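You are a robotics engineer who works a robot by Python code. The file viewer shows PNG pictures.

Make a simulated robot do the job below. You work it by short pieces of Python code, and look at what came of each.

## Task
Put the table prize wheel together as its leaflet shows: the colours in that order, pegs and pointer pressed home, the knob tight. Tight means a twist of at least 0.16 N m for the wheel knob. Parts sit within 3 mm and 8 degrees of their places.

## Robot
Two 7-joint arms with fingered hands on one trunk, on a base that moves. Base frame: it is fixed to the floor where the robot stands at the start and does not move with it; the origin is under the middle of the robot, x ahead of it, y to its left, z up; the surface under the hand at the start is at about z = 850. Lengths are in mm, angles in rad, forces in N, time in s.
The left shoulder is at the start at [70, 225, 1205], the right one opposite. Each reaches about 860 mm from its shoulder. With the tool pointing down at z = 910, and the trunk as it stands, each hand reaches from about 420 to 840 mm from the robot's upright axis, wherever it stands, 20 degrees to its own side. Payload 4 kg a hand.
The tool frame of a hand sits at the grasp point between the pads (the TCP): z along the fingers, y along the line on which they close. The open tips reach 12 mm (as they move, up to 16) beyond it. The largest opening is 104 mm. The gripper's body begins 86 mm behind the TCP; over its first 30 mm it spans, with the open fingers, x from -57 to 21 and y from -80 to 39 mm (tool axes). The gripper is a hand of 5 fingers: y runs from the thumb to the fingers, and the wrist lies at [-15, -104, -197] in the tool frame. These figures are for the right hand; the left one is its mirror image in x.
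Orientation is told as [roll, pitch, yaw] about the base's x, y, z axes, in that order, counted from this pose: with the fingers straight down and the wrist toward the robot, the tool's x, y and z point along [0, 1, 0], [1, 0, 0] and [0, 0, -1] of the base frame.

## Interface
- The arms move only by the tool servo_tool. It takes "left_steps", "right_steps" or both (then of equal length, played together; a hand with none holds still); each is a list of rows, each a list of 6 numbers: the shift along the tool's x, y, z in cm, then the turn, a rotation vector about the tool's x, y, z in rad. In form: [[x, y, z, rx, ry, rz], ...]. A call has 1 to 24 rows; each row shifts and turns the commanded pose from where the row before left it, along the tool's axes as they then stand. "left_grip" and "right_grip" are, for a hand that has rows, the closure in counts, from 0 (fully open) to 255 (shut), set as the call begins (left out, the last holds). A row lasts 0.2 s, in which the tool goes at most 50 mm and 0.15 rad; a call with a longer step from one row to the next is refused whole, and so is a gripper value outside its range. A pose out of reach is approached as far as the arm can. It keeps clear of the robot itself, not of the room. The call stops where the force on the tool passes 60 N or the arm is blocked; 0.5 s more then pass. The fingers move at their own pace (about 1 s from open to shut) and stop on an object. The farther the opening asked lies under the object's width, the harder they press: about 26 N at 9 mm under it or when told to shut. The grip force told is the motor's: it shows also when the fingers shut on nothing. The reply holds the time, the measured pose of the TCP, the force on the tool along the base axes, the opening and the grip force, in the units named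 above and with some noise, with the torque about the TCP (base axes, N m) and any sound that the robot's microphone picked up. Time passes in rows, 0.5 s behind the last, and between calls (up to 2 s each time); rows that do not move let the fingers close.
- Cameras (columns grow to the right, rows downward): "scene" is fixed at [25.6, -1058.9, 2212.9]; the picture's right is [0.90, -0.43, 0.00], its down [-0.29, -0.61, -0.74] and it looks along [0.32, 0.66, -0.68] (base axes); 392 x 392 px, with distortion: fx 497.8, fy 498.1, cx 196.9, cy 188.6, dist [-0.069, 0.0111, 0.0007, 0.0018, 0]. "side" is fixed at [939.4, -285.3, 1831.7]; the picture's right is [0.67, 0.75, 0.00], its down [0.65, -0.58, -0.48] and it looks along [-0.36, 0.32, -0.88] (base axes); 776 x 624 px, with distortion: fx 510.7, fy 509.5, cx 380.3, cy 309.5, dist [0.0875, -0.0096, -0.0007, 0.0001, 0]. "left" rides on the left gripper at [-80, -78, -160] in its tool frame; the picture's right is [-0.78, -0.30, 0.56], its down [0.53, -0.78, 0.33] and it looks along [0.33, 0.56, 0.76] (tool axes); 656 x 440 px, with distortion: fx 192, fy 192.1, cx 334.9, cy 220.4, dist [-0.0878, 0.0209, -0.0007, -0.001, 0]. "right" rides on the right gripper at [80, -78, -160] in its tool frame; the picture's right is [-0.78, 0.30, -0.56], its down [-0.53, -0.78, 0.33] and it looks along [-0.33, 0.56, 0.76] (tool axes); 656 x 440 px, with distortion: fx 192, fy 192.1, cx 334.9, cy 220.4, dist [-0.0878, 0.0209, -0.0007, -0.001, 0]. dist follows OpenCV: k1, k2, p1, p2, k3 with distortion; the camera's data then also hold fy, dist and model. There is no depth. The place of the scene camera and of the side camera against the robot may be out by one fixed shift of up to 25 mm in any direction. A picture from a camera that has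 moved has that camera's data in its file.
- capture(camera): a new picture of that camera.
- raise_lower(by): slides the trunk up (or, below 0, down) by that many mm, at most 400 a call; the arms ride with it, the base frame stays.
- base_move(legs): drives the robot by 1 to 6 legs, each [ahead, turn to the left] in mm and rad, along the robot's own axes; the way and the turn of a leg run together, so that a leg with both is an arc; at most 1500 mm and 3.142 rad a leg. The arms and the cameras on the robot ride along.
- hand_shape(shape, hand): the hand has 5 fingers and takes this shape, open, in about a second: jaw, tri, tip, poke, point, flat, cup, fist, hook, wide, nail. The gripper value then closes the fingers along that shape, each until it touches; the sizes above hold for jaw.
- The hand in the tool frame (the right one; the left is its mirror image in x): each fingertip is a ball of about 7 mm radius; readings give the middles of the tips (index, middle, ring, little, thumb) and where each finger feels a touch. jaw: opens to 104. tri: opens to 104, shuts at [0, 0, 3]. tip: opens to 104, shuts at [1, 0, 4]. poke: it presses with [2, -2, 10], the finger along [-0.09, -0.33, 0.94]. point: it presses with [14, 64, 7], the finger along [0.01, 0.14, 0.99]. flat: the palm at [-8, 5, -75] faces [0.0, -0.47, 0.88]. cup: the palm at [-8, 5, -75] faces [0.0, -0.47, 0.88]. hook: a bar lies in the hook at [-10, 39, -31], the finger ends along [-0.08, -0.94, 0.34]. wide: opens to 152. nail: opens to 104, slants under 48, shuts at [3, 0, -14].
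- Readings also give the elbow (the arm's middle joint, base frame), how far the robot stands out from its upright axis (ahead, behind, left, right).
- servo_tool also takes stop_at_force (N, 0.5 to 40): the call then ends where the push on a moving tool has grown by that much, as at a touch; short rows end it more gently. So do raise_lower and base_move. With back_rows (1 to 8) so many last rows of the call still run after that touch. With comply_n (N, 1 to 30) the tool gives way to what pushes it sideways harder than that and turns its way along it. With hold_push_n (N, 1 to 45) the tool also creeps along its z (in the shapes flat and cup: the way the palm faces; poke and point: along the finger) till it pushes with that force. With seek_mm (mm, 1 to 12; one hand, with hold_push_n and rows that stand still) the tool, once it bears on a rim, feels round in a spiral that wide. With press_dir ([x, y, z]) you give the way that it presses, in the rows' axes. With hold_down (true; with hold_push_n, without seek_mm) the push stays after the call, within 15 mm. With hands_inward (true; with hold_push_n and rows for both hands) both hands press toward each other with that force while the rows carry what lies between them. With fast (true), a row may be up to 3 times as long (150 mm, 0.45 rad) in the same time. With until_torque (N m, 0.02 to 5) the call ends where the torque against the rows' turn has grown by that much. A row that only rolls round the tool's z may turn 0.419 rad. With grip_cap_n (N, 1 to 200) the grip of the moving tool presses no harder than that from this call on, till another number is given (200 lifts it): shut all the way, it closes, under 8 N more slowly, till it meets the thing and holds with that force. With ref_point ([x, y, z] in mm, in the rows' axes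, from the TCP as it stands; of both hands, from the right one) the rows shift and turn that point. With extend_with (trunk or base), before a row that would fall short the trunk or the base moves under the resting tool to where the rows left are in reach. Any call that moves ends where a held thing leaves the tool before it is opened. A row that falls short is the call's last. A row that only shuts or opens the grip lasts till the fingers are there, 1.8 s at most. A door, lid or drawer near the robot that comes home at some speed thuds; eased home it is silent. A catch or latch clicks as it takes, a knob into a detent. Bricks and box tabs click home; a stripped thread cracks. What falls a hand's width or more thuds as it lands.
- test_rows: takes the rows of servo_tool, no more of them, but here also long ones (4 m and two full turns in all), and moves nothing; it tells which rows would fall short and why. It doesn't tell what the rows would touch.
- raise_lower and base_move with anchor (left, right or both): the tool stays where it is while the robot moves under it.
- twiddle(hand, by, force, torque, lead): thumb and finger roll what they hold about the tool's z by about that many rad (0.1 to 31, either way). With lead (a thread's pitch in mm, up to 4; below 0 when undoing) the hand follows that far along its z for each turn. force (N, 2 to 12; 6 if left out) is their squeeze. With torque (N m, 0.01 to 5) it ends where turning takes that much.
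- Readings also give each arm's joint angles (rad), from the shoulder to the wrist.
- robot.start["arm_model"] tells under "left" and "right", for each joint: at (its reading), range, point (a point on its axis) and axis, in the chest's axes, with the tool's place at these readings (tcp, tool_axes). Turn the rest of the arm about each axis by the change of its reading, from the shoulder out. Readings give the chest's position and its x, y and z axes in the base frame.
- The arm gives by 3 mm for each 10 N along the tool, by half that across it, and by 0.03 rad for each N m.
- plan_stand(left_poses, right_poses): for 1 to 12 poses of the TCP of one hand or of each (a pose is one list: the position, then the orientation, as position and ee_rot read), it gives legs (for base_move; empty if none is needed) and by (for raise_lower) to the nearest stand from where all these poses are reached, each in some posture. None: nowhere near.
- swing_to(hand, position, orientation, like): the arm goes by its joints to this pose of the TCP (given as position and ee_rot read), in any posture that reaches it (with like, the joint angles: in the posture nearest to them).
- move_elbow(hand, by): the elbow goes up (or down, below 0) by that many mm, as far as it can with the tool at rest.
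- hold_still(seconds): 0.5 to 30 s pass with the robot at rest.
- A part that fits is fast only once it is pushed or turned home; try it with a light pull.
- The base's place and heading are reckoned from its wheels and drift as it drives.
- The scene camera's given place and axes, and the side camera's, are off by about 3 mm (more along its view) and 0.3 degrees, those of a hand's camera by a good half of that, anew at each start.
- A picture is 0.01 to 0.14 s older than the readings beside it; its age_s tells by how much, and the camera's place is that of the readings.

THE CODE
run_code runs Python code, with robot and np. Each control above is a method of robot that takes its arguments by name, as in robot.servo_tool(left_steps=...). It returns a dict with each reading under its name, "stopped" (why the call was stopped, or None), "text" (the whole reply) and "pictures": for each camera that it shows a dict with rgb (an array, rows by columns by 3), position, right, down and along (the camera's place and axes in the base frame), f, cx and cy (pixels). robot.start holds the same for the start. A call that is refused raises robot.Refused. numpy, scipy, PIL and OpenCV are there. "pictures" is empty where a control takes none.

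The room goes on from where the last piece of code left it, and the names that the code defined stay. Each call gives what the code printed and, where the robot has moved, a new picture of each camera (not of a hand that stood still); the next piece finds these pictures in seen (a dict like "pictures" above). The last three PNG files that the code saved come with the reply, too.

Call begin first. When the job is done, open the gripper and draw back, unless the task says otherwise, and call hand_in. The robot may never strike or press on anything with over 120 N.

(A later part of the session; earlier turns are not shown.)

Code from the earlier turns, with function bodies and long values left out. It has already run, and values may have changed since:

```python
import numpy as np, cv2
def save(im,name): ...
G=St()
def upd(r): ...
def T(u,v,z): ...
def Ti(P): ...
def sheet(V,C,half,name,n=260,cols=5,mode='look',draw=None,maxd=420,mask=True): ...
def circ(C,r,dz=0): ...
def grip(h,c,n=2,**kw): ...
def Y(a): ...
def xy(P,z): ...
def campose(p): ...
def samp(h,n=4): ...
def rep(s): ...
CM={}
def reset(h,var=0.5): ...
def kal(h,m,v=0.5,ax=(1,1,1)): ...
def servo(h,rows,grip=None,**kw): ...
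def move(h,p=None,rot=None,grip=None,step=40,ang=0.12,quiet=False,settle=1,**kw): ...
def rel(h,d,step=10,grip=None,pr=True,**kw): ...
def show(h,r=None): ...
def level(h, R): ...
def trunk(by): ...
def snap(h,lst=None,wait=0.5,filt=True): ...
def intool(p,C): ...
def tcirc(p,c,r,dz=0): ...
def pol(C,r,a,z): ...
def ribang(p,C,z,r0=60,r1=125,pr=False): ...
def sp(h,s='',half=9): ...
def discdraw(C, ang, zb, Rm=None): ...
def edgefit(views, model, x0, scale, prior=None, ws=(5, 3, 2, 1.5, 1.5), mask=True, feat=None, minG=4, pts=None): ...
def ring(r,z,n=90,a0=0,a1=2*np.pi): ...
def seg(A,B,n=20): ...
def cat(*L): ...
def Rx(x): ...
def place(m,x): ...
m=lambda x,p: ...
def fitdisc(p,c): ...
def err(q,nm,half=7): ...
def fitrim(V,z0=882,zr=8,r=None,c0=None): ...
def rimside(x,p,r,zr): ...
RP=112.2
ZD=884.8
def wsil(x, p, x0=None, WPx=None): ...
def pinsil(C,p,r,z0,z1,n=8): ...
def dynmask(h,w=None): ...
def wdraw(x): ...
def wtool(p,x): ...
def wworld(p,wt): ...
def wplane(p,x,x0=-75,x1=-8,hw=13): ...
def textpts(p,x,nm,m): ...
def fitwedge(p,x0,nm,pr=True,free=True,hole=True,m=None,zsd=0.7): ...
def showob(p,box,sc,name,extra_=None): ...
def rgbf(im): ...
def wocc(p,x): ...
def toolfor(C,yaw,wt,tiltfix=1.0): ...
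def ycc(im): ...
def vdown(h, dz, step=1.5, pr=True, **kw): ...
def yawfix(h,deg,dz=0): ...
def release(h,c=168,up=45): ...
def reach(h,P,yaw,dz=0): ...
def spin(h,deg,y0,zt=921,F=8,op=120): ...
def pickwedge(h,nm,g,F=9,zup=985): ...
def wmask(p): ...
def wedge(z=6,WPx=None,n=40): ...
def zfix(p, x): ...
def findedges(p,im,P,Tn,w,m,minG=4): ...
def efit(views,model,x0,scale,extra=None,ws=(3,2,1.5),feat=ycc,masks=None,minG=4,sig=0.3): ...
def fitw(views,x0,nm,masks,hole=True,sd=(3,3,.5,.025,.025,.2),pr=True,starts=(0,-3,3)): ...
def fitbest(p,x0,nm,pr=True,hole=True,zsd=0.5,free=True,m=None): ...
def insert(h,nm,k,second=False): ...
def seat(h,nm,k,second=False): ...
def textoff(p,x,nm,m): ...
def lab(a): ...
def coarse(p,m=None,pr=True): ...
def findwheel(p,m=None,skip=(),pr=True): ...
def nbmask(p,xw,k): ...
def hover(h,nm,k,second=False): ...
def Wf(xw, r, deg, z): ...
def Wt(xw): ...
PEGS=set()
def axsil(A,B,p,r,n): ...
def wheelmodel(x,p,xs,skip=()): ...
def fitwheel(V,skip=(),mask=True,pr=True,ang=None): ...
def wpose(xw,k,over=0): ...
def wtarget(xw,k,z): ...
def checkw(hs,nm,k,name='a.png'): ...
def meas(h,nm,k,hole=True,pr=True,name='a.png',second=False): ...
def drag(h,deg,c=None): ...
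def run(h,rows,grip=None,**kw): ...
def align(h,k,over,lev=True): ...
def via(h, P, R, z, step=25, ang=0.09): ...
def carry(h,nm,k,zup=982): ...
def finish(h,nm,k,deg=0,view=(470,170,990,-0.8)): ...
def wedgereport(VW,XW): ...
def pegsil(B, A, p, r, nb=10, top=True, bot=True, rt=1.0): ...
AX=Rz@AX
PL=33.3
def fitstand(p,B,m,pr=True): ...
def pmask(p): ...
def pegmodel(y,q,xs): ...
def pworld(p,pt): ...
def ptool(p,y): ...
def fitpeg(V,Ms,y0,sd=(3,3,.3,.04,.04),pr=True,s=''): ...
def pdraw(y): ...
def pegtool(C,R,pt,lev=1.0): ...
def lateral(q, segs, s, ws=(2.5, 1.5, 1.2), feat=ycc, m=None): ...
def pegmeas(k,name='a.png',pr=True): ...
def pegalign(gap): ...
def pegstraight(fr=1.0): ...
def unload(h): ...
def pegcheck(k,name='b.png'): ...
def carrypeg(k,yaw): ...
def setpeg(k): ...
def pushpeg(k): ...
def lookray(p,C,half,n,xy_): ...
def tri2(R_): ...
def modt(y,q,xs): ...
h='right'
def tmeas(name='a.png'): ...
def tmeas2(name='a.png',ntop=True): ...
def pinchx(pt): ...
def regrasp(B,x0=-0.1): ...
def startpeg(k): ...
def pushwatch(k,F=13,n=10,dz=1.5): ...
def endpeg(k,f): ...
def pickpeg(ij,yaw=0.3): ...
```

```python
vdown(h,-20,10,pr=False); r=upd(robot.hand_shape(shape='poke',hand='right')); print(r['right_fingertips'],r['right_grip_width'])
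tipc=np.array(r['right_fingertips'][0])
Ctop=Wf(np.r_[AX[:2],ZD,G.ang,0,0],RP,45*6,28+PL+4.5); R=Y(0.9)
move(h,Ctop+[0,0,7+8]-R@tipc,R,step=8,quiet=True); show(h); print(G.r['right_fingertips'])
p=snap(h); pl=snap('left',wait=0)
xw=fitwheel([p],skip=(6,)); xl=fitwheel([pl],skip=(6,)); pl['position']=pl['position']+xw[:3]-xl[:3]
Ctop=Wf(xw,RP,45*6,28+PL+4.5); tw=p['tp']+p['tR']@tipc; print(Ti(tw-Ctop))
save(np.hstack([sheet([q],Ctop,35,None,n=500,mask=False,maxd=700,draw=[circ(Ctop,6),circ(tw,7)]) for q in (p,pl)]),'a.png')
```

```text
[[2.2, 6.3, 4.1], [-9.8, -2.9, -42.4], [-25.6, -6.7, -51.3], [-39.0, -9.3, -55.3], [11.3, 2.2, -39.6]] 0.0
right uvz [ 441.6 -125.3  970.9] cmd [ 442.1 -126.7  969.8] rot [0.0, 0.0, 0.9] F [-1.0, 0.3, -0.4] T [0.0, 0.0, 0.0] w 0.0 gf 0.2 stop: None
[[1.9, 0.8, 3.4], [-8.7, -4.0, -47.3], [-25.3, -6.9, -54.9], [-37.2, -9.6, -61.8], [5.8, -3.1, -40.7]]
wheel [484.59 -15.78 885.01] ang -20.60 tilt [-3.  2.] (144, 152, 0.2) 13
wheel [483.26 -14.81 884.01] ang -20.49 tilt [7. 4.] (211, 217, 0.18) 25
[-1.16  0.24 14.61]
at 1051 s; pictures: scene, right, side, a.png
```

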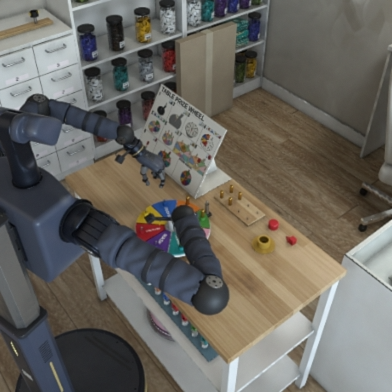

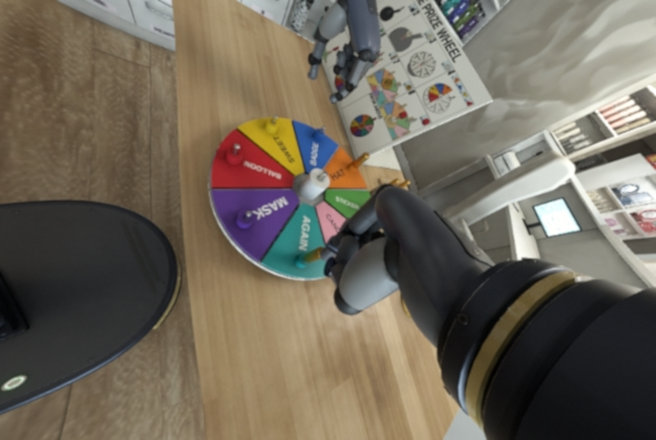

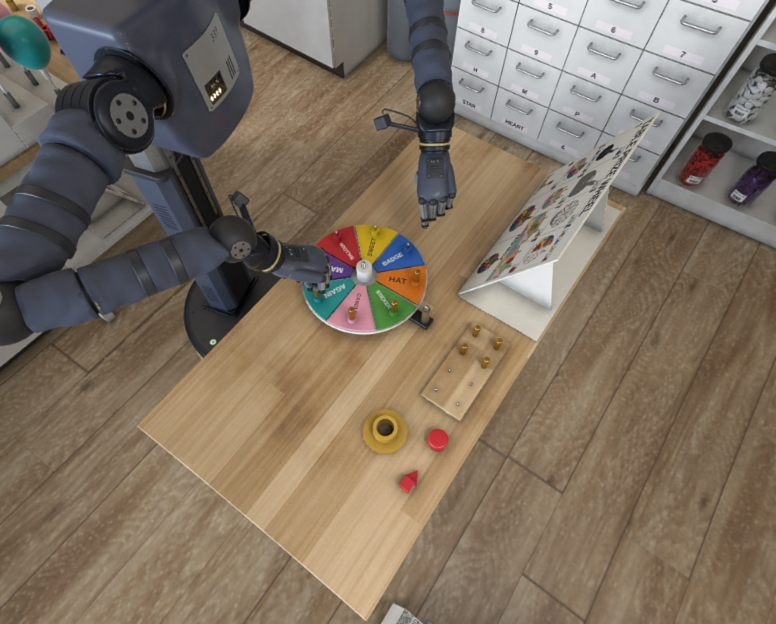

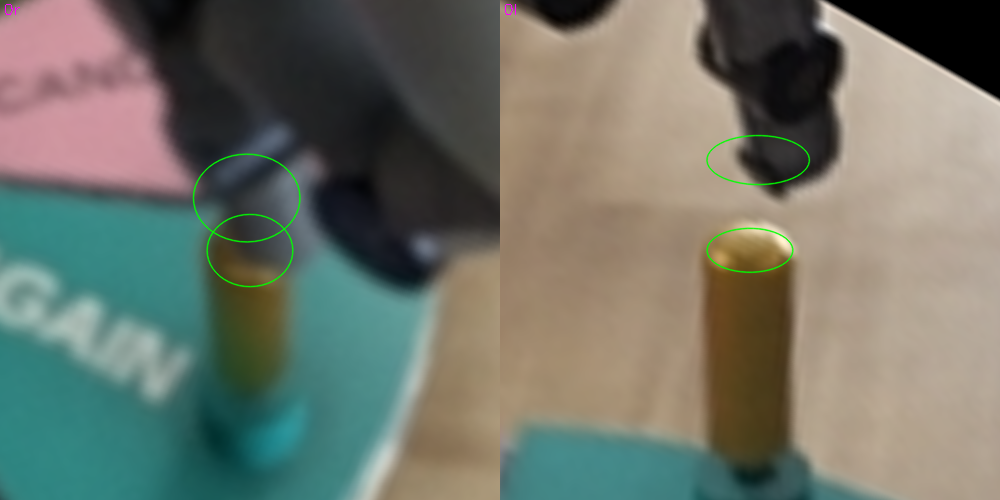

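```python
def pokeaim(k,hgt,name='a.png'):
    h='right'
    for i in range(3):
        p=snap(h); tipc=np.array(G.r['right_fingertips'][0])+[0,-0.7,0]; pl=snap('left',wait=0)
        xw=fitwheel([p],skip=(k,),pr=False); xl=fitwheel([pl],skip=(k,),pr=False); pl['position']=pl['position']+xw[:3]-xl[:3]; G.ang=xl[3]; xw[3:]=(xw[3:]+xl[3:])/2
        Ctop=Wf(xw,RP,45*k,28+PL+hgt); tw=p['tp']+p['tR']@tipc; d=tw-Ctop; print('  tip',tipc,'off',Ti(d))
        if np.linalg.norm(d[:2])<0.7 and d[2]<13: break
        rel(h,-d+[0,0,10.5],pr=False)
    save(np.hstack([sheet([q],Ctop,35,None,n=500,mask=False,maxd=700,draw=[circ(Ctop,6),circ(tw,7)]) for q in (p,pl)]),name)
    return d
def pokepress(n=14,fmax=13):
    h='right'; heard=0
    for i in range(n):
        r=vdown(h,1.3,0.65,pr=False); s='snap' in r['text']; st=r['stopped']; r=upd(robot.hold_still(seconds=0.5)); s|='snap' in r['text']; f=r['right_mean force'][2]
        print('  z %.1f'%r['right_position'][2],r['right_mean force'],r['right_fingertips'][0],'SNAP' if s else '',st or '')
        if heard or s: heard+=1
        if f>fmax or heard>=3 or (heard and f>9) or st or np.linalg.norm(r['right_mean force'][:2])>4: break
    return heard,f
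d=pokeaim(6,4.5)
```

```text
tip [1.9 0.1 3.4] off [-4.91 -4.34 15.85]
  tip [ 3.2 -0.8  3.1] off [-1.87 -0.17 10.68]
  tip [2.7 0.3 2.8] off [ 1.28  0.67 10.87]
at 1055 s; pictures: scene, right, side, a.png
```

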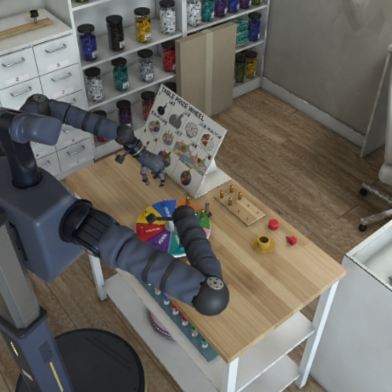

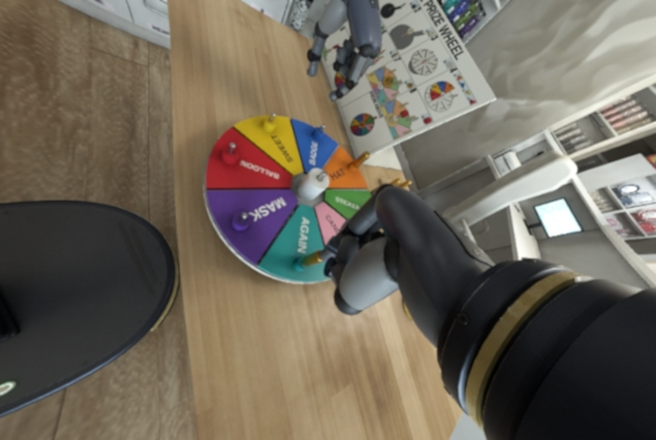

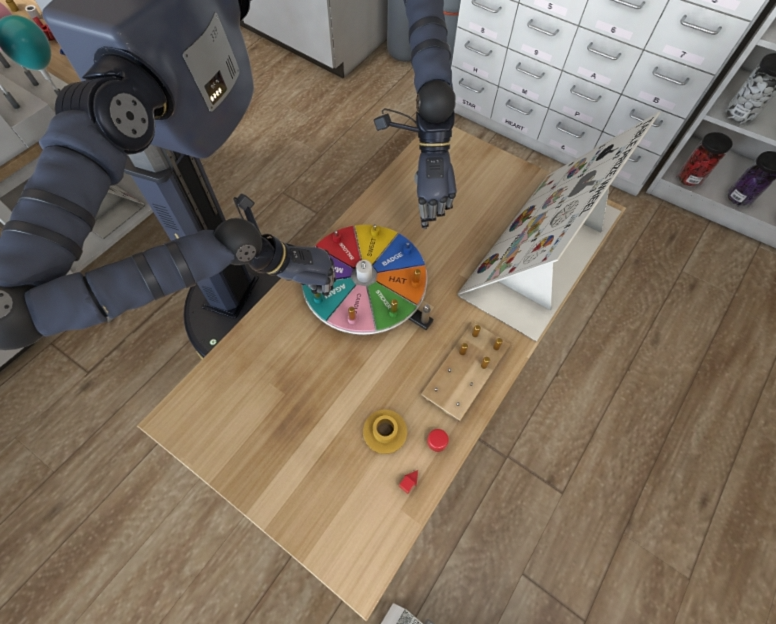

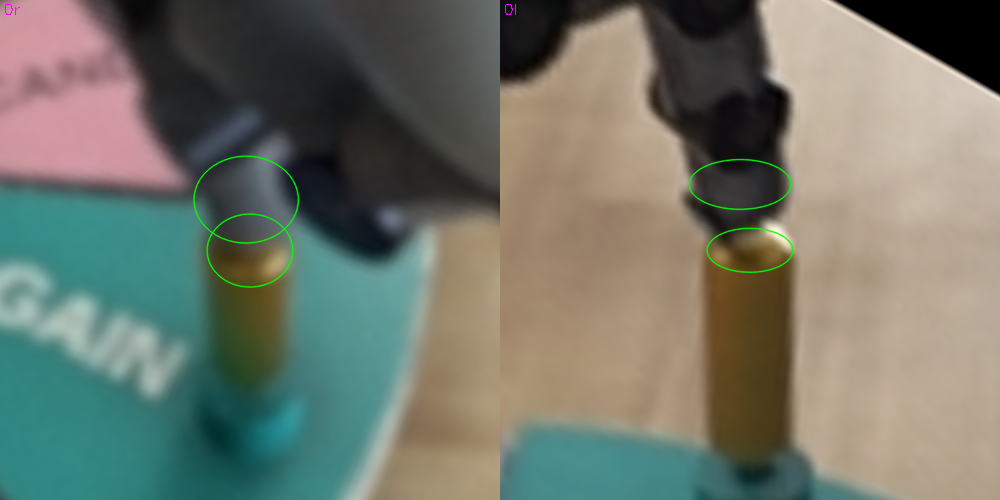

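```python
heard,f=pokepress(); pl=snap('left'); sheet([pl],Ctop,35,'a.png',n=500,mask=False,maxd=700)
vdown(h,-35,4,pr=False); findwheel(snap('left')); move('right',T(520,-190,1000),Y(0.7),quiet=True); pegcheck(6)
```

```text
z 961.8 [-0.22, 0.19, 0.43] [3.5, -1.4, 2.3]  
  z 962.6 [-0.46, -0.6, 4.46] [2.2, 0.6, 2.9]  
  z 962.5 [-0.22, 0.47, 4.54] [1.5, -0.4, 3.5]  
  z 960.3 [-0.07, -0.27, 4.98] [1.9, -1.4, 3.1]  
  z 960.7 [0.16, -0.67, 8.81] [1.5, 1.3, 3.2]  
  z 956.4 [0.38, 0.69, 4.04] [1.9, -1.3, 2.5]  
  z 956.3 [-0.2, -1.1, 6.84] [1.9, 2.3, 2.4] SNAP 
  z 956.5 [-0.06, -0.62, 8.19] [2.1, 1.3, 2.8]  
  z 955.5 [0.43, 0.47, 9.16] [1.8, -0.4, 1.8]  
coarse -20.5
wheel [483.51 -14.81 884.  ] ang -20.62 tilt [5. 3.] (212, 225, 0.18) 29
wheel [484.07 -15.18 884.58] ang -20.61 tilt [1. 3.] (201, 221, 0.31) 26
wheel [483.49 -14.74 884.05] ang -20.61 tilt [5. 3.] (208, 217, 0.18) 25
peg 6 vs home [-0.02 -0.41  0.52] tilt [1. 2.] (75, 76, 0.13)
at 1073 s; pictures: scene, right, side, a.png, b.png
```

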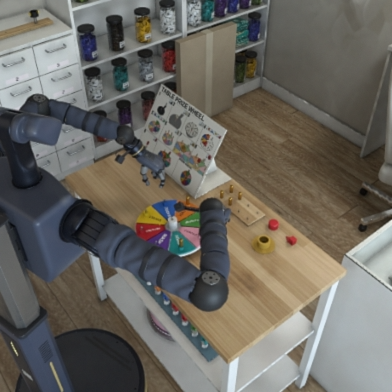

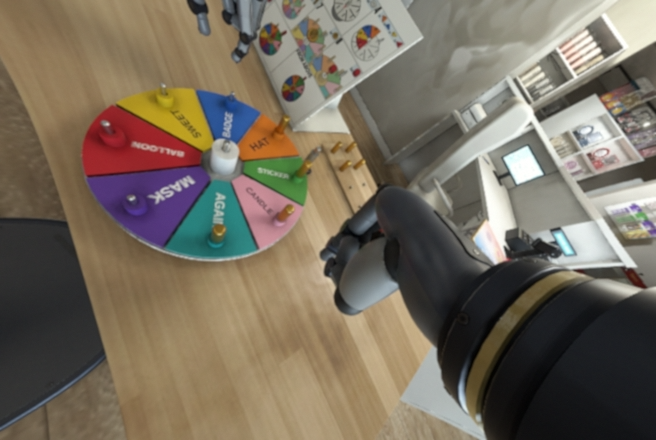

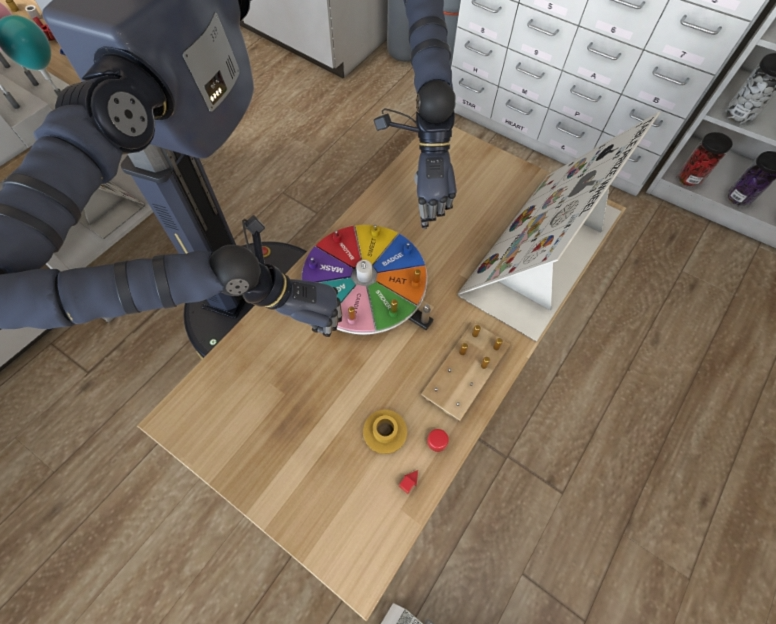

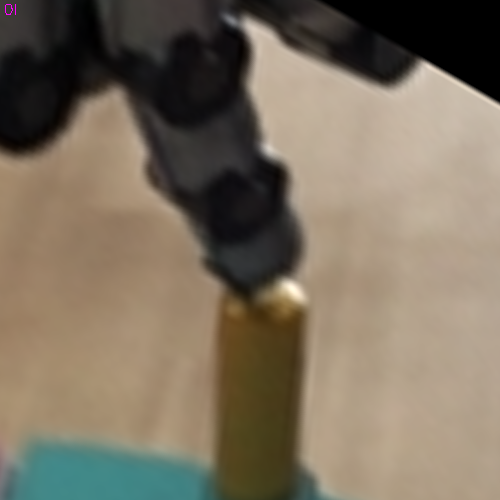

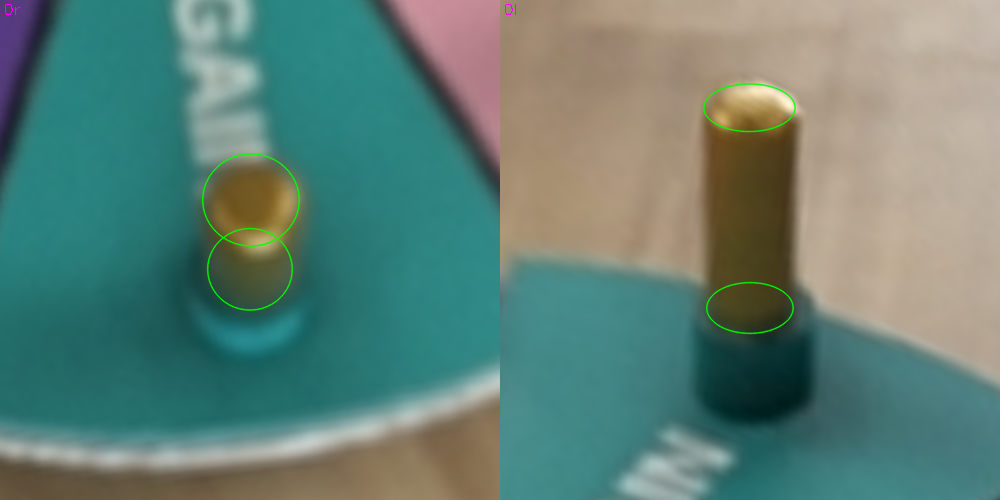

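```python
PEGS.add(6); TIPC=np.array([2.2,0.3,3.2])
def path(h,Ps,R,**kw):
    for i in range(0,len(Ps),24):
        c=CM[h][0].copy(); rows=[]
        for P in Ps[i:i+24]: rows.append(list(np.r_[CM[h][1].T@(P-c)/10,0,0,0])); c=P
        r=run(h,rows,**kw)
        if r['stopped']: return r
    return r
def pushwheel(k,deg,yaw=0.8,h='right',z=938):
    R=Y(yaw); sg=np.sign(deg); a0=G.ang+45*k; tc=TIPC*[1 if h=='right' else -1,1,1]
    f=lambda a,z:pol(AX,RP,np.radians(a),z)-R@tc
    move(h,xy(CM[h][0],max(CM[h][0][2],985)),None,quiet=True,settle=0); move(h,f(a0-sg*14,985),R,quiet=True,settle=0); move(h,f(a0-sg*14,z),R,step=10,quiet=True,stop_at_force=5)
    e=a0+deg-sg*7.0; A_=list(np.linspace(a0-sg*14,a0-sg*5,7)[1:]); A_+=list(np.linspace(a0-sg*5,e-sg*5,max(2,int(abs(deg)/3)))[1:])+list(e-sg*np.array([3.2,2,1.2,0.6,0.2,0]))
    r=path(h,[f(a,z) for a in A_],R,stop_at_force=6); show(h)
    move(h,f(e-sg*4,z),R,step=4,quiet=True); move(h,xy(CM[h][0],985),None,step=10,quiet=True)
    findwheel(snap('left' if h=='right' else 'right'))
pushwheel(6,90)
```

```text
right uvz [584.1 -70.3 942.2] cmd [584.5 -69.4 941.4] rot [0.0, 0.002, 0.797] F [-0.1, -0.7, 0.3] T [0.01, 0.01, -0.01] w 0.0 gf 0.0 stop: None
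   >> right_touch: [[6.0, 10.5, -2.5], -, -, -, -]
coarse 69.5
wheel [483.35 -15.06 884.42] ang 69.68 tilt [4. 2.] (223, 233, 0.17) 27
at 1089 s; pictures: scene, right, side
```

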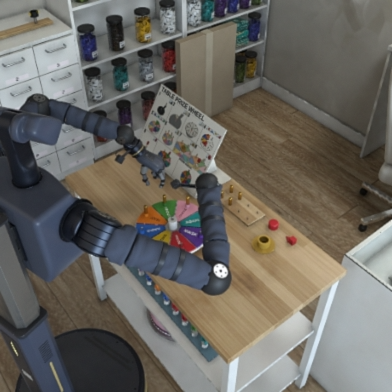

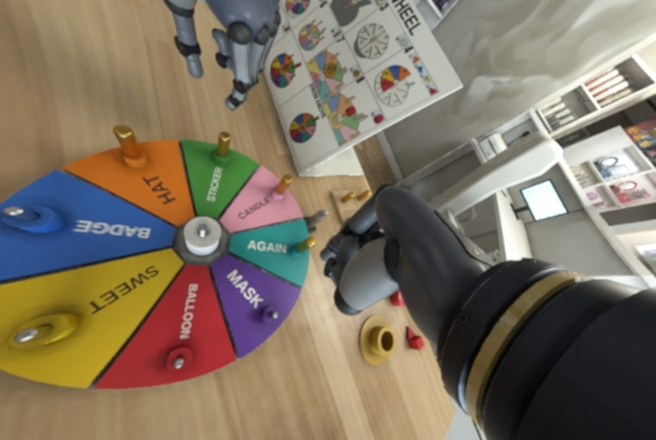

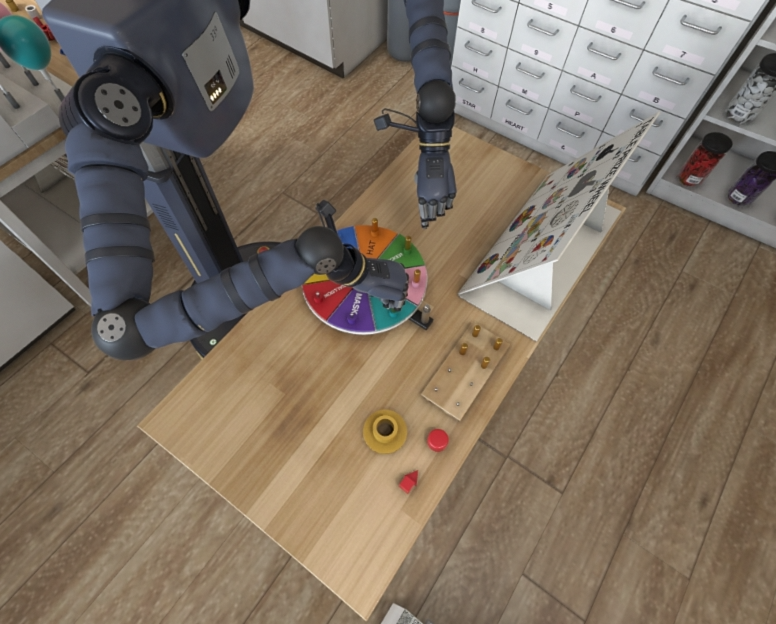

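```python
def shape(h,s):
    upd(robot.hand_shape(shape=s,hand=h)); upd(robot.hold_still(seconds=0.5))
def startpeg(k):
    h='right'; pegmeas(k,pr=False); pegalign(4); d=pegmeas(k,pr=False)
    for i in range(2):
        if np.linalg.norm(d[:2])>0.8: pegalign(3.5); d=pegmeas(k,pr=False)
    assert np.linalg.norm(d[:2])<1.3
    print('  tilt',G.pm[1][3:]*1000,'pinch x',pinchx(G.pt))
    vdown(h,d[2]+5.5,1,stop_at_force=3.5); d=pegmeas(k,'a.png',pr=False); p,y,xw,_=G.pm; print('pinch x',pinchx(G.pt),'tilt',(y[3:]-xw[4:])*1000)
    assert d[2]<-1.8 and np.linalg.norm(y[3:]-xw[4:])<0.14 and np.linalg.norm(d[:2])<1.8,'not in'
    if np.linalg.norm(y[3:]-xw[4:])>0.08: pegstraight(0.5)
move(h,T(620,-90,1000),Y(0.5),quiet=True); shape(h,'tip')
pickpeg((0,1)); carrypeg(5,0.8); startpeg(5)
```

```text
peg at [ 0.48 -0.24] (28, 28, 0.11)
  pre [ 0.46 -0.14 23.4 ] (18, 19, 0.1)
  pre [ 0.35 -0.02 23.32] (18, 19, 0.08)
  pre [ 0.36 -0.1  23.25] (18, 19, 0.06)
  post [-0.33 -0.04 23.25] pinch x -0.43 [[0.5, 6.9, 3.7], None, None, None, [0.4, -5.8, 2.9]]
 peg [743.22 -27.82 875.42] tilt [-10.  16.] ((30, 31, 0.08), 'ycc') tool [-0.12 -0.44 23.26] axis [ 4. 19.]
right uvz [744.7 -28.2 897.1] cmd [743.6 -27.7 898.7] rot [0.004, 0.0, 0.303] F [-0.38, 0.11, -0.28] T [0.01, -0.03, -0.02] w 8.8 gf 8.1 stop: None
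   >> right_touch: [[0.0, 7.1, 3.9], -, -, -, [0.0, -5.8, 3.1]]
pinch x -0.0347570856494802
  off uv [0.11 0.73] (own [0.19 0.76] side 0.36 vs 0.48 (20, 20, 0.08) (26, 26, 0.2) ) gap 11.9
  off uv [-0.04 -0.58] (own [-0.32 -0.7 ] side -0.16 vs -0.57 (20, 20, 0.07) (26, 26, 0.2) ) gap 3.9
  tilt [-17.72   5.06] pinch x -0.4398874128397767
right uvz [ 529.9 -118.4  946.3] cmd [ 530.4 -117.5  946.1] rot [0.008, -0.01, 0.794] F [0.4, -0.8, 1.4] T [0.01, 0.01, 0.0] w 8.3 gf 8.8 stop: None
   >> right_touch: [[0.2, 7.3, 4.0], -, -, -, [0.3, -5.8, 3.3]]
  off uv [ 0.52 -0.22] (own [ 0.08 -0.41] side 0.56 vs -0.09 (20, 20, 0.08) (24, 26, 0.24) ) gap -2.8
pinch x -0.5360259796051721 tilt [-20.99  22.37]
at 1117 s; pictures: scene, right, side, a.png
```

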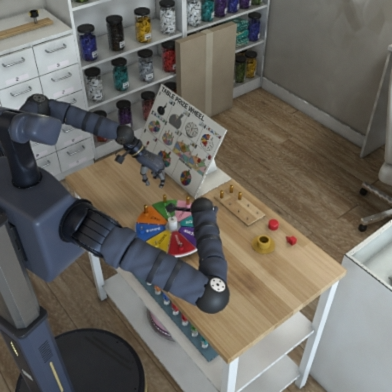

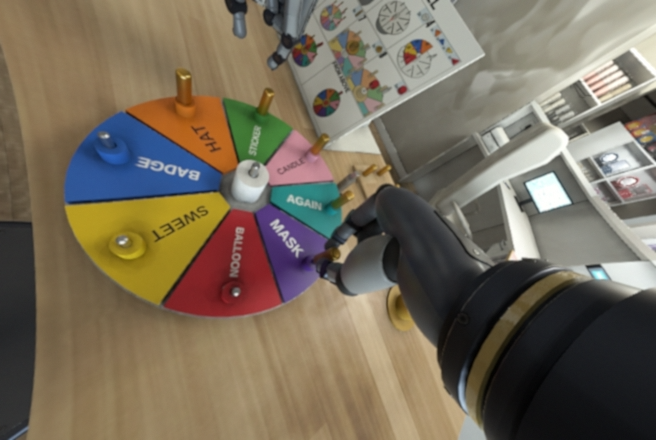

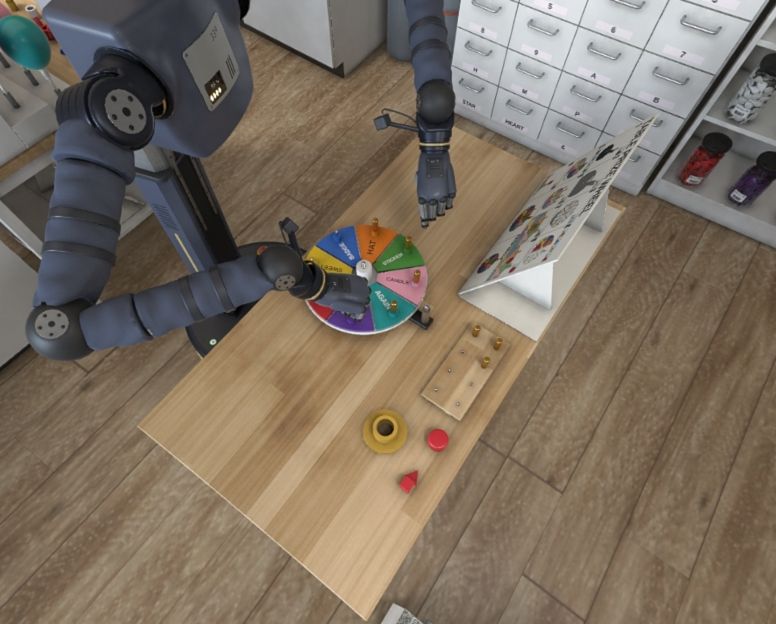

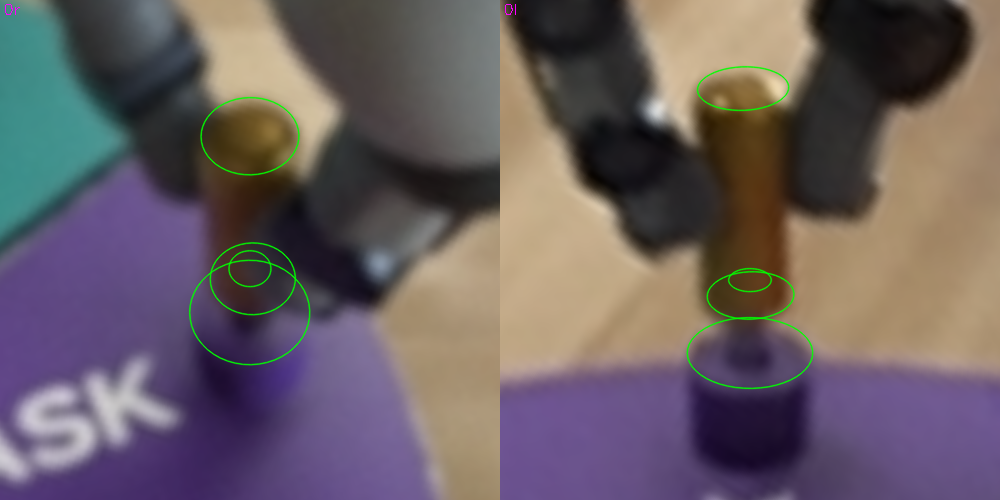

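```python
def slidepeg(k,F=8.5):
    h='right'; grip(h,255,1,grip_cap_n=F)
    for i in range(7):
        r=vdown(h,1.4,0.7,pr=False); st=r['stopped']; r=upd(robot.hold_still(seconds=0.5)); f=r['right_mean force'][2]
        p=snap(h,wait=0); y=fitpeg([p],[pmask(p)],pworld(p,G.pt),sd=(3,3,1.0,.04,.04),pr=False); G.pt=ptool(p,y); px=pinchx(G.pt)
        print('  z %.1f cmd %.1f F'%(r['right_position'][2],CM[h][0][2]),r['right_mean force'],'w',r['right_grip_width'],'px %.2f'%px,st or '')
        deep=CM[h][0][2]<940.2
        if st or r['right_grip_width']<4: raise RuntimeError('lost')
        if CM[h][0][2]<938.6 or (deep and (f>3.8 or abs(px)>1.3)): break
        if abs(px)>1.8 or f>5.5: raise RuntimeError('look')
    grip(h,178,4); vdown(h,-42,8,pr=False); move(h,None,Y(0.85),quiet=True); findwheel(snap('left')); pegcheck(k)
slidepeg(5)
```

```text
z 944.1 cmd 943.9 F [0.17, -0.18, 2.98] w 7.6 px -0.80 
  z 941.7 cmd 942.3 F [-0.47, 0.51, 2.04] w 7.8 px -0.66 
  z 941.2 cmd 941.1 F [-0.27, 0.19, 3.01] w 7.8 px -0.78 
  z 940.7 cmd 940.0 F [0.03, -0.11, 4.04] w 7.8 px -0.86 
coarse 69.5
wheel [482.85 -14.66 884.63] ang 69.45 tilt [5. 4.] (214, 233, 0.16) 27
wheel [483.97 -15.15 885.67] ang 69.21 tilt [-5. -4.] (196, 214, 0.2) 26
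wheel [482.89 -14.62 884.66] ang 69.44 tilt [5. 4.] (216, 225, 0.16) 24
peg 5 vs home [ 0.41 -0.08  2.51] tilt [-8.  9.] (76, 76, 0.18)
at 1128 s; pictures: scene, right, side, b.png
```

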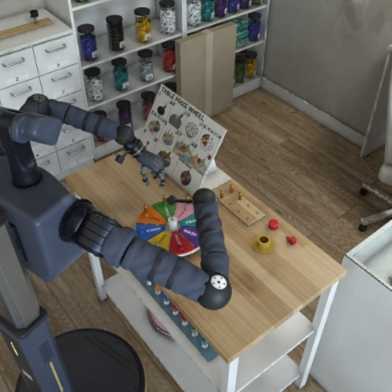

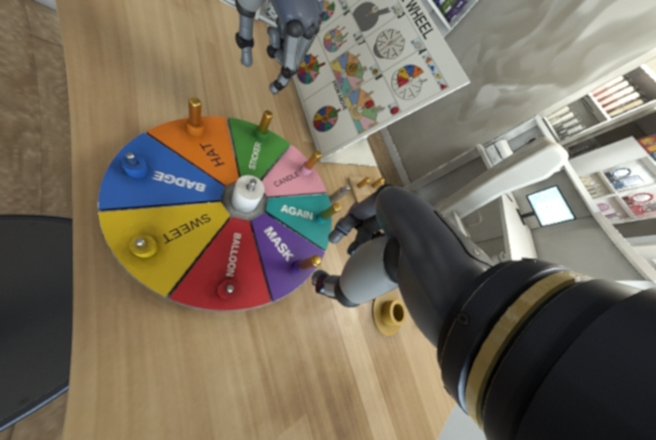

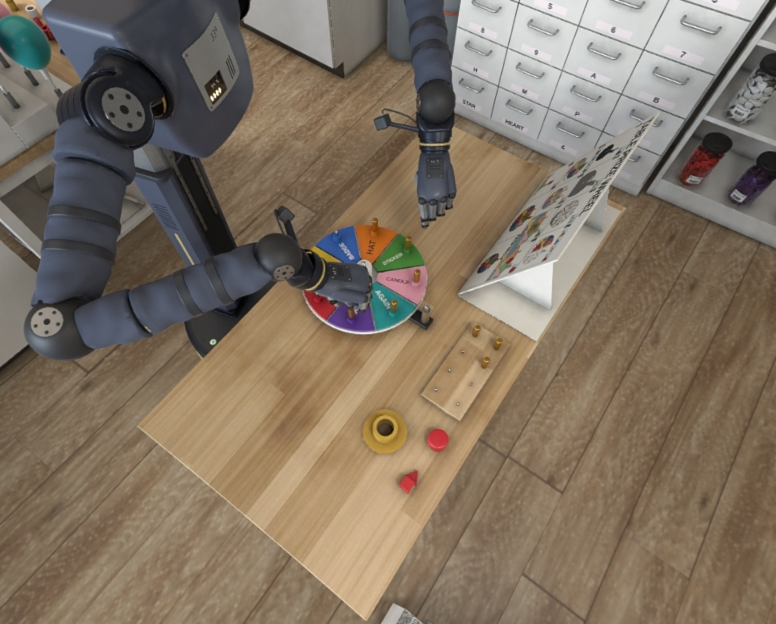

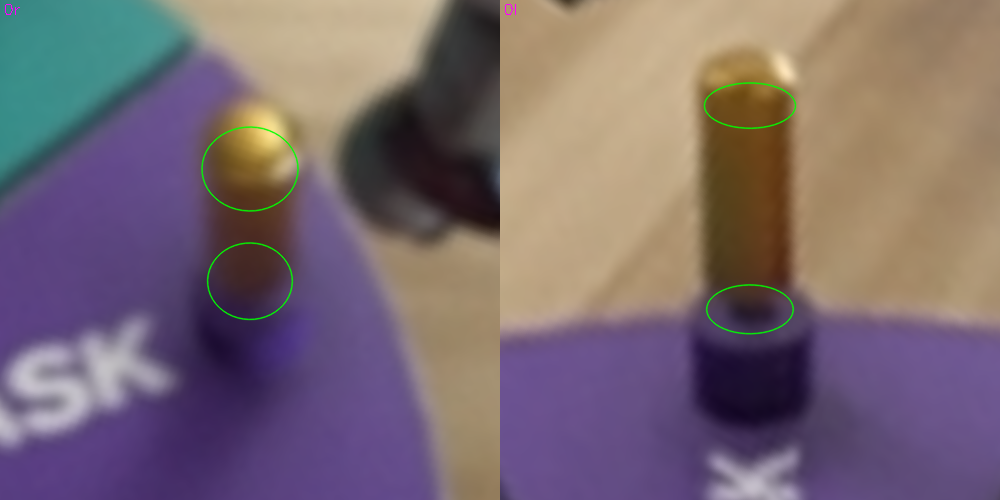

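```python
pickpeg((1,1)); carrypeg(4,0.9); startpeg(4); slidepeg(4)
```

```text
peg at [-0.26  0.42] (28, 28, 0.11)
  pre [-0.68 -0.1  23.92] (19, 20, 0.11)
  pre [ 0.16  0.6  23.84] (18, 19, 0.08)
  post [-0.22 -0.52 23.85] pinch x -0.12 [[1.2, 7.0, 4.0], None, None, None, [0.3, -6.4, 2.4]]
 peg [793.25 -27.93 875.82] tilt [-21.   4.] ((29, 30, 0.1), 'ycc') tool [-0.1  -0.35 23.85] axis [13. 14.]
right uvz [793.6 -28.8 901.2] cmd [793.6 -27.7 899.7] rot [-0.003, 0.001, 0.303] F [0.13, 0.09, -0.31] T [-0.06, 0.01, 0.0] w 7.2 gf 8.4 stop: None
   >> right_touch: [[0.7, 7.4, 3.6], -, -, -, [1.2, -6.6, 2.6]]
pinch x 0.17343274180975043
  off uv [ 0.29 -0.7 ] (own [ 1.24 -0.59] side -0.11 vs 1.16 (19, 20, 0.16) (26, 26, 0.19) ) gap 11.9
  off uv [-0.27 -0.42] (own [ 0.46 -0.33] side -0.57 vs 0.42 (18, 20, 0.06) (26, 26, 0.2) ) gap 3.7
  tilt [-6.98  2.11] pinch x -0.3914472723911915
right uvz [ 444.9 -117.9  944.6] cmd [ 444.5 -119.3  944.1] rot [0.024, -0.005, 0.902] F [0.1, 0.2, 2.3] T [-0.03, 0.02, 0.01] w 8.6 gf 4.4 stop: None
   >> right_touch: [[0.4, 5.8, 4.1], -, -, -, [0.6, -7.5, 3.3]]
  off uv [ 0.45 -0.16] (own [ 1.29 -0.06] side 0.15 vs 1.28 (18, 20, 0.06) (23, 26, 0.16) ) gap -4.0
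pinch x -0.30573894128264845 tilt [-31.46  -2.97]
  z 944.1 cmd 943.2 F [0.24, -0.18, 3.15] w 7.8 px -0.33 
  z 940.9 cmd 941.6 F [0.0, -0.12, 1.29] w 9.8 px -0.44 
  z 940.9 cmd 940.3 F [-0.52, -0.33, 3.03] w 6.2 px -0.57 
  z 940.4 cmd 941.3 F [-0.12, -0.18, 4.37] w 6.3 px -0.78 
  z 940.0 cmd 939.7 F [0.19, -0.58, 4.99] w 6.3 px -0.86 
coarse 69.0
wheel [483.12 -14.61 884.67] ang 69.00 tilt [7. 3.] (217, 233, 0.16) 27
wheel [484.35 -15.06 885.08] ang 68.89 tilt [-2. -3.] (156, 167, 0.17) 14
wheel [483.12 -14.6  884.69] ang 69.04 tilt [7. 3.] (211, 225, 0.16) 23
peg 4 vs home [0.3  0.41 3.54] tilt [-14.   7.] (68, 76, 0.2)
at 1166 s; pictures: scene, right, side, a.png, b.png
```

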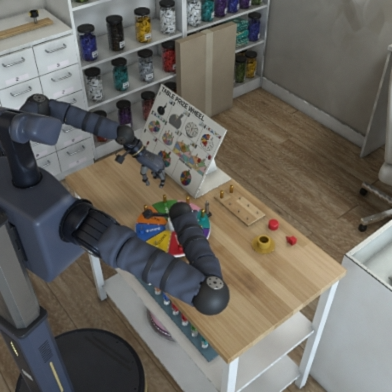

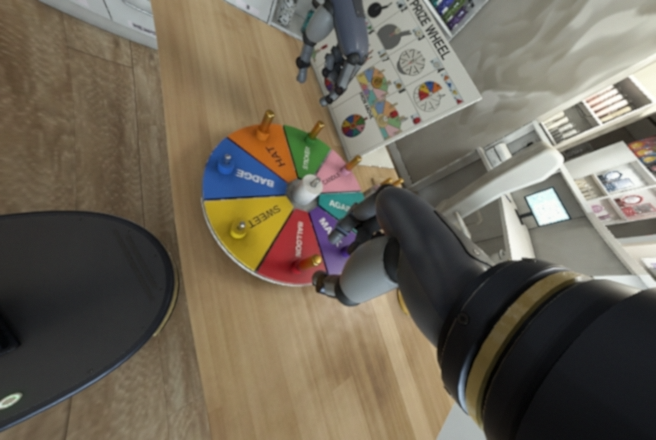

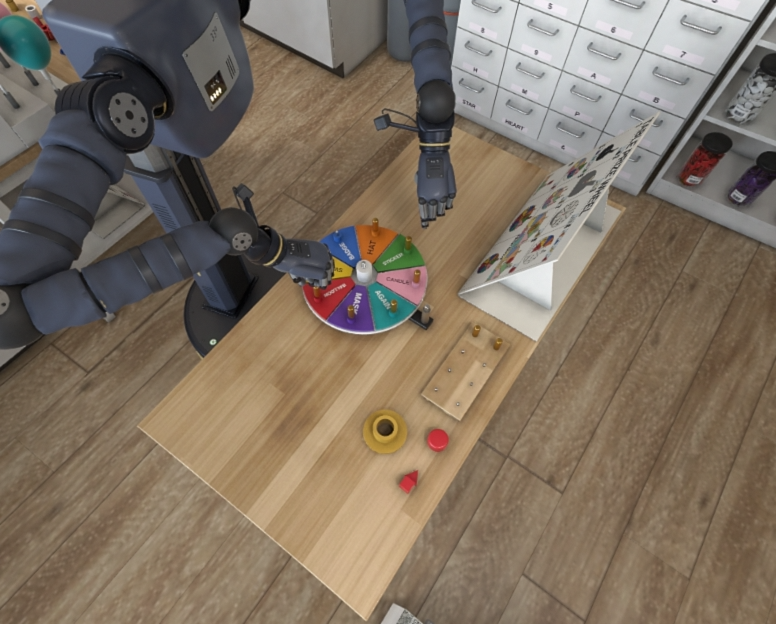

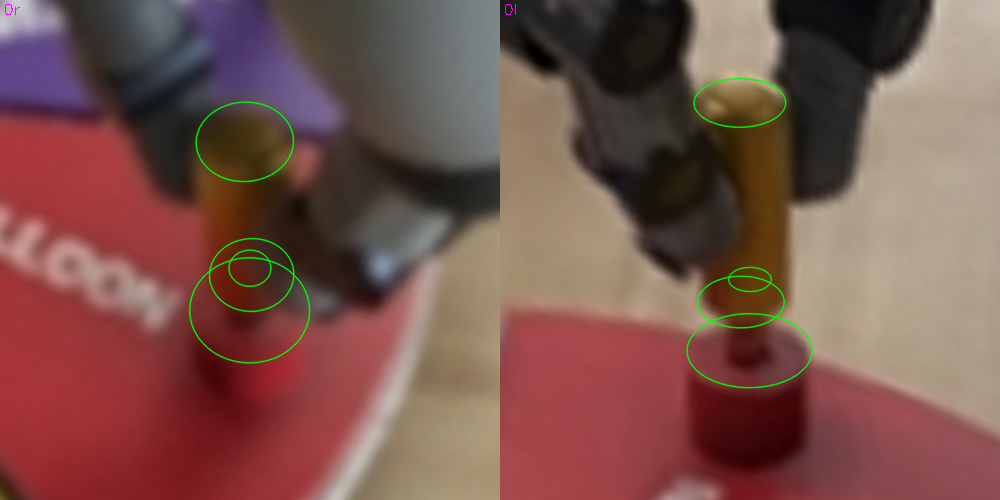

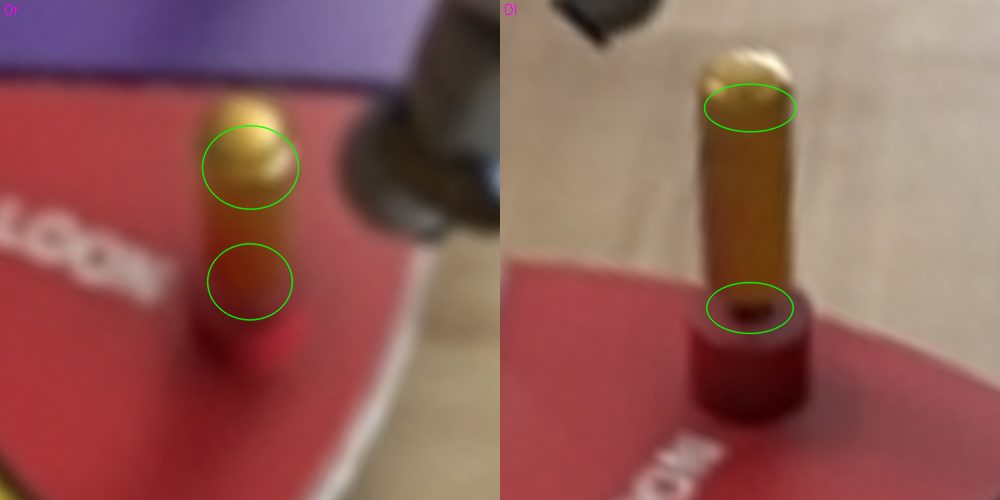

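```python
def pokeaim(k,hgt,yaw,name='a.png'):
    h='right'; R=Y(yaw); Ctop=Wf(np.r_[AX[:2],ZD,G.ang,0,0],RP,45*k,28+PL+hgt)
    move(h,xy(CM[h][0],max(CM[h][0][2],985)),None,quiet=True,settle=0); move(h,xy(Ctop-R@TIPC,985),R,quiet=True,settle=0); move(h,Ctop+[0,0,12]-R@TIPC,R,step=8,quiet=True)
    for i in range(3):
        p=snap(h); pl=snap('left',wait=0)
        xw=fitwheel([p],skip=(k,),pr=False); xl=fitwheel([pl],skip=(k,),pr=False); pl['position']=pl['position']+xw[:3]-xl[:3]; G.ang=xl[3]; xw[3:]=(xw[3:]+xl[3:])/2
        Ctop=Wf(xw,RP,45*k,28+PL+hgt); tw=p['tp']+p['tR']@TIPC; d=tw-Ctop; print('  off',Ti(d))
        if np.linalg.norm(d[:2])<0.9 and d[2]<13: break
        rel(h,(-d+[0,0,11])*0.85,pr=False)
    save(np.hstack([sheet([q],Ctop,35,None,n=400,mask=False,maxd=700,draw=[circ(Ctop,6),circ(tw,7)]) for q in (p,pl)]),name)
    return d
def pokepeg(k,yaw,name='b.png'):
    d=pokeaim(k,4.5,yaw); assert np.linalg.norm(d[:2])<2
    heard,f=pokepress(n=16); vdown('right',-35,4,pr=False); findwheel(snap('left')); move('right',xy(CM['right'][0]+T(40,-55,0),1000),Y(0.7),quiet=True); pegcheck(k,name)
    if heard: PEGS.add(k)
vdown(h,-20,10,pr=False); shape(h,'poke'); upd(robot.hold_still(seconds=0.5)); print(G.r['right_fingertips'][0])
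pokepeg(4,0.9,'b.png'); pokepeg(5,0.8,'c.png'); print(PEGS)
```

```text
[1.9, 1.3, 2.8]
  off [-0.72 -0.43 12.37]
  z 964.0 [0.33, -0.21, 0.2] [1.9, 1.3, 2.8]  
  z 963.2 [0.23, 0.25, 0.04] [2.6, -1.2, 2.3]  
  z 962.9 [-0.59, -0.18, 1.34] [2.2, 1.1, 3.8]  
  z 961.7 [-0.39, -0.15, 3.33] [2.2, 1.1, 3.8]  
  z 960.2 [-0.5, -1.38, 1.66] [2.6, -3.3, 2.8]  
  z 959.8 [-0.92, -3.74, 4.1] [2.6, -3.3, 2.8]  
  z 958.3 [-0.76, -5.33, 6.97] [3.2, -2.6, 1.9]  
coarse 72.0
wheel [483.28 -14.65 884.62] ang 71.88 tilt [6. 2.] (210, 232, 0.16) 28
wheel [484.86 -15.36 885.02] ang 71.60 tilt [ 1. -6.] (208, 231, 0.22) 24
wheel [483.2  -14.65 884.7 ] ang 71.88 tilt [6. 3.] (213, 224, 0.1) 24
peg 4 vs home [0.61 0.15 3.79] tilt [-13.   6.] (72, 76, 0.26)
  off [-1.21 -0.27 13.2 ]
  off [-0.02  0.23 10.9 ]
  z 963.7 [0.05, 0.22, 0.56] [2.9, -0.4, 1.8]  
  z 962.4 [-0.66, 0.06, 2.46] [1.6, 2.2, 3.9]  
  z 961.0 [0.26, 0.1, 3.54] [3.1, -1.7, 1.8]  
  z 961.4 [-0.11, -0.15, 5.94] [2.0, 1.2, 2.7]  
  z 959.9 [0.08, 0.91, 6.7] [2.4, -0.6, 3.3]  
  z 958.3 [0.01, 1.02, 6.02] [3.0, -4.9, 1.1]  
  z 957.2 [-0.4, 0.62, 6.43] [2.6, -1.6, 1.8]  
  z 957.1 [0.0, -0.46, 7.63] [1.8, 2.1, 3.1]  
  z 955.4 [-0.08, -0.49, 9.19] [2.5, 3.3, 3.2] SNAP 
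coarse 72.0
wheel [482.87 -14.71 884.67] ang 71.98 tilt [6. 3.] (209, 232, 0.17) 28
wheel [483.47 -15.31 884.89] ang 71.91 tilt [-6. -2.] (164, 176, 0.21) 26
wheel [482.83 -14.68 884.8 ] ang 72.00 tilt [7. 3.] (207, 223, 0.17) 25
peg 5 vs home [ 0.19 -0.12 -0.19] tilt [-9.  7.] (76, 76, 0.13)
{0, 1, 5, 6, 7}
at 1209 s; pictures: scene, right, side, b.png, a.png, c.png
```

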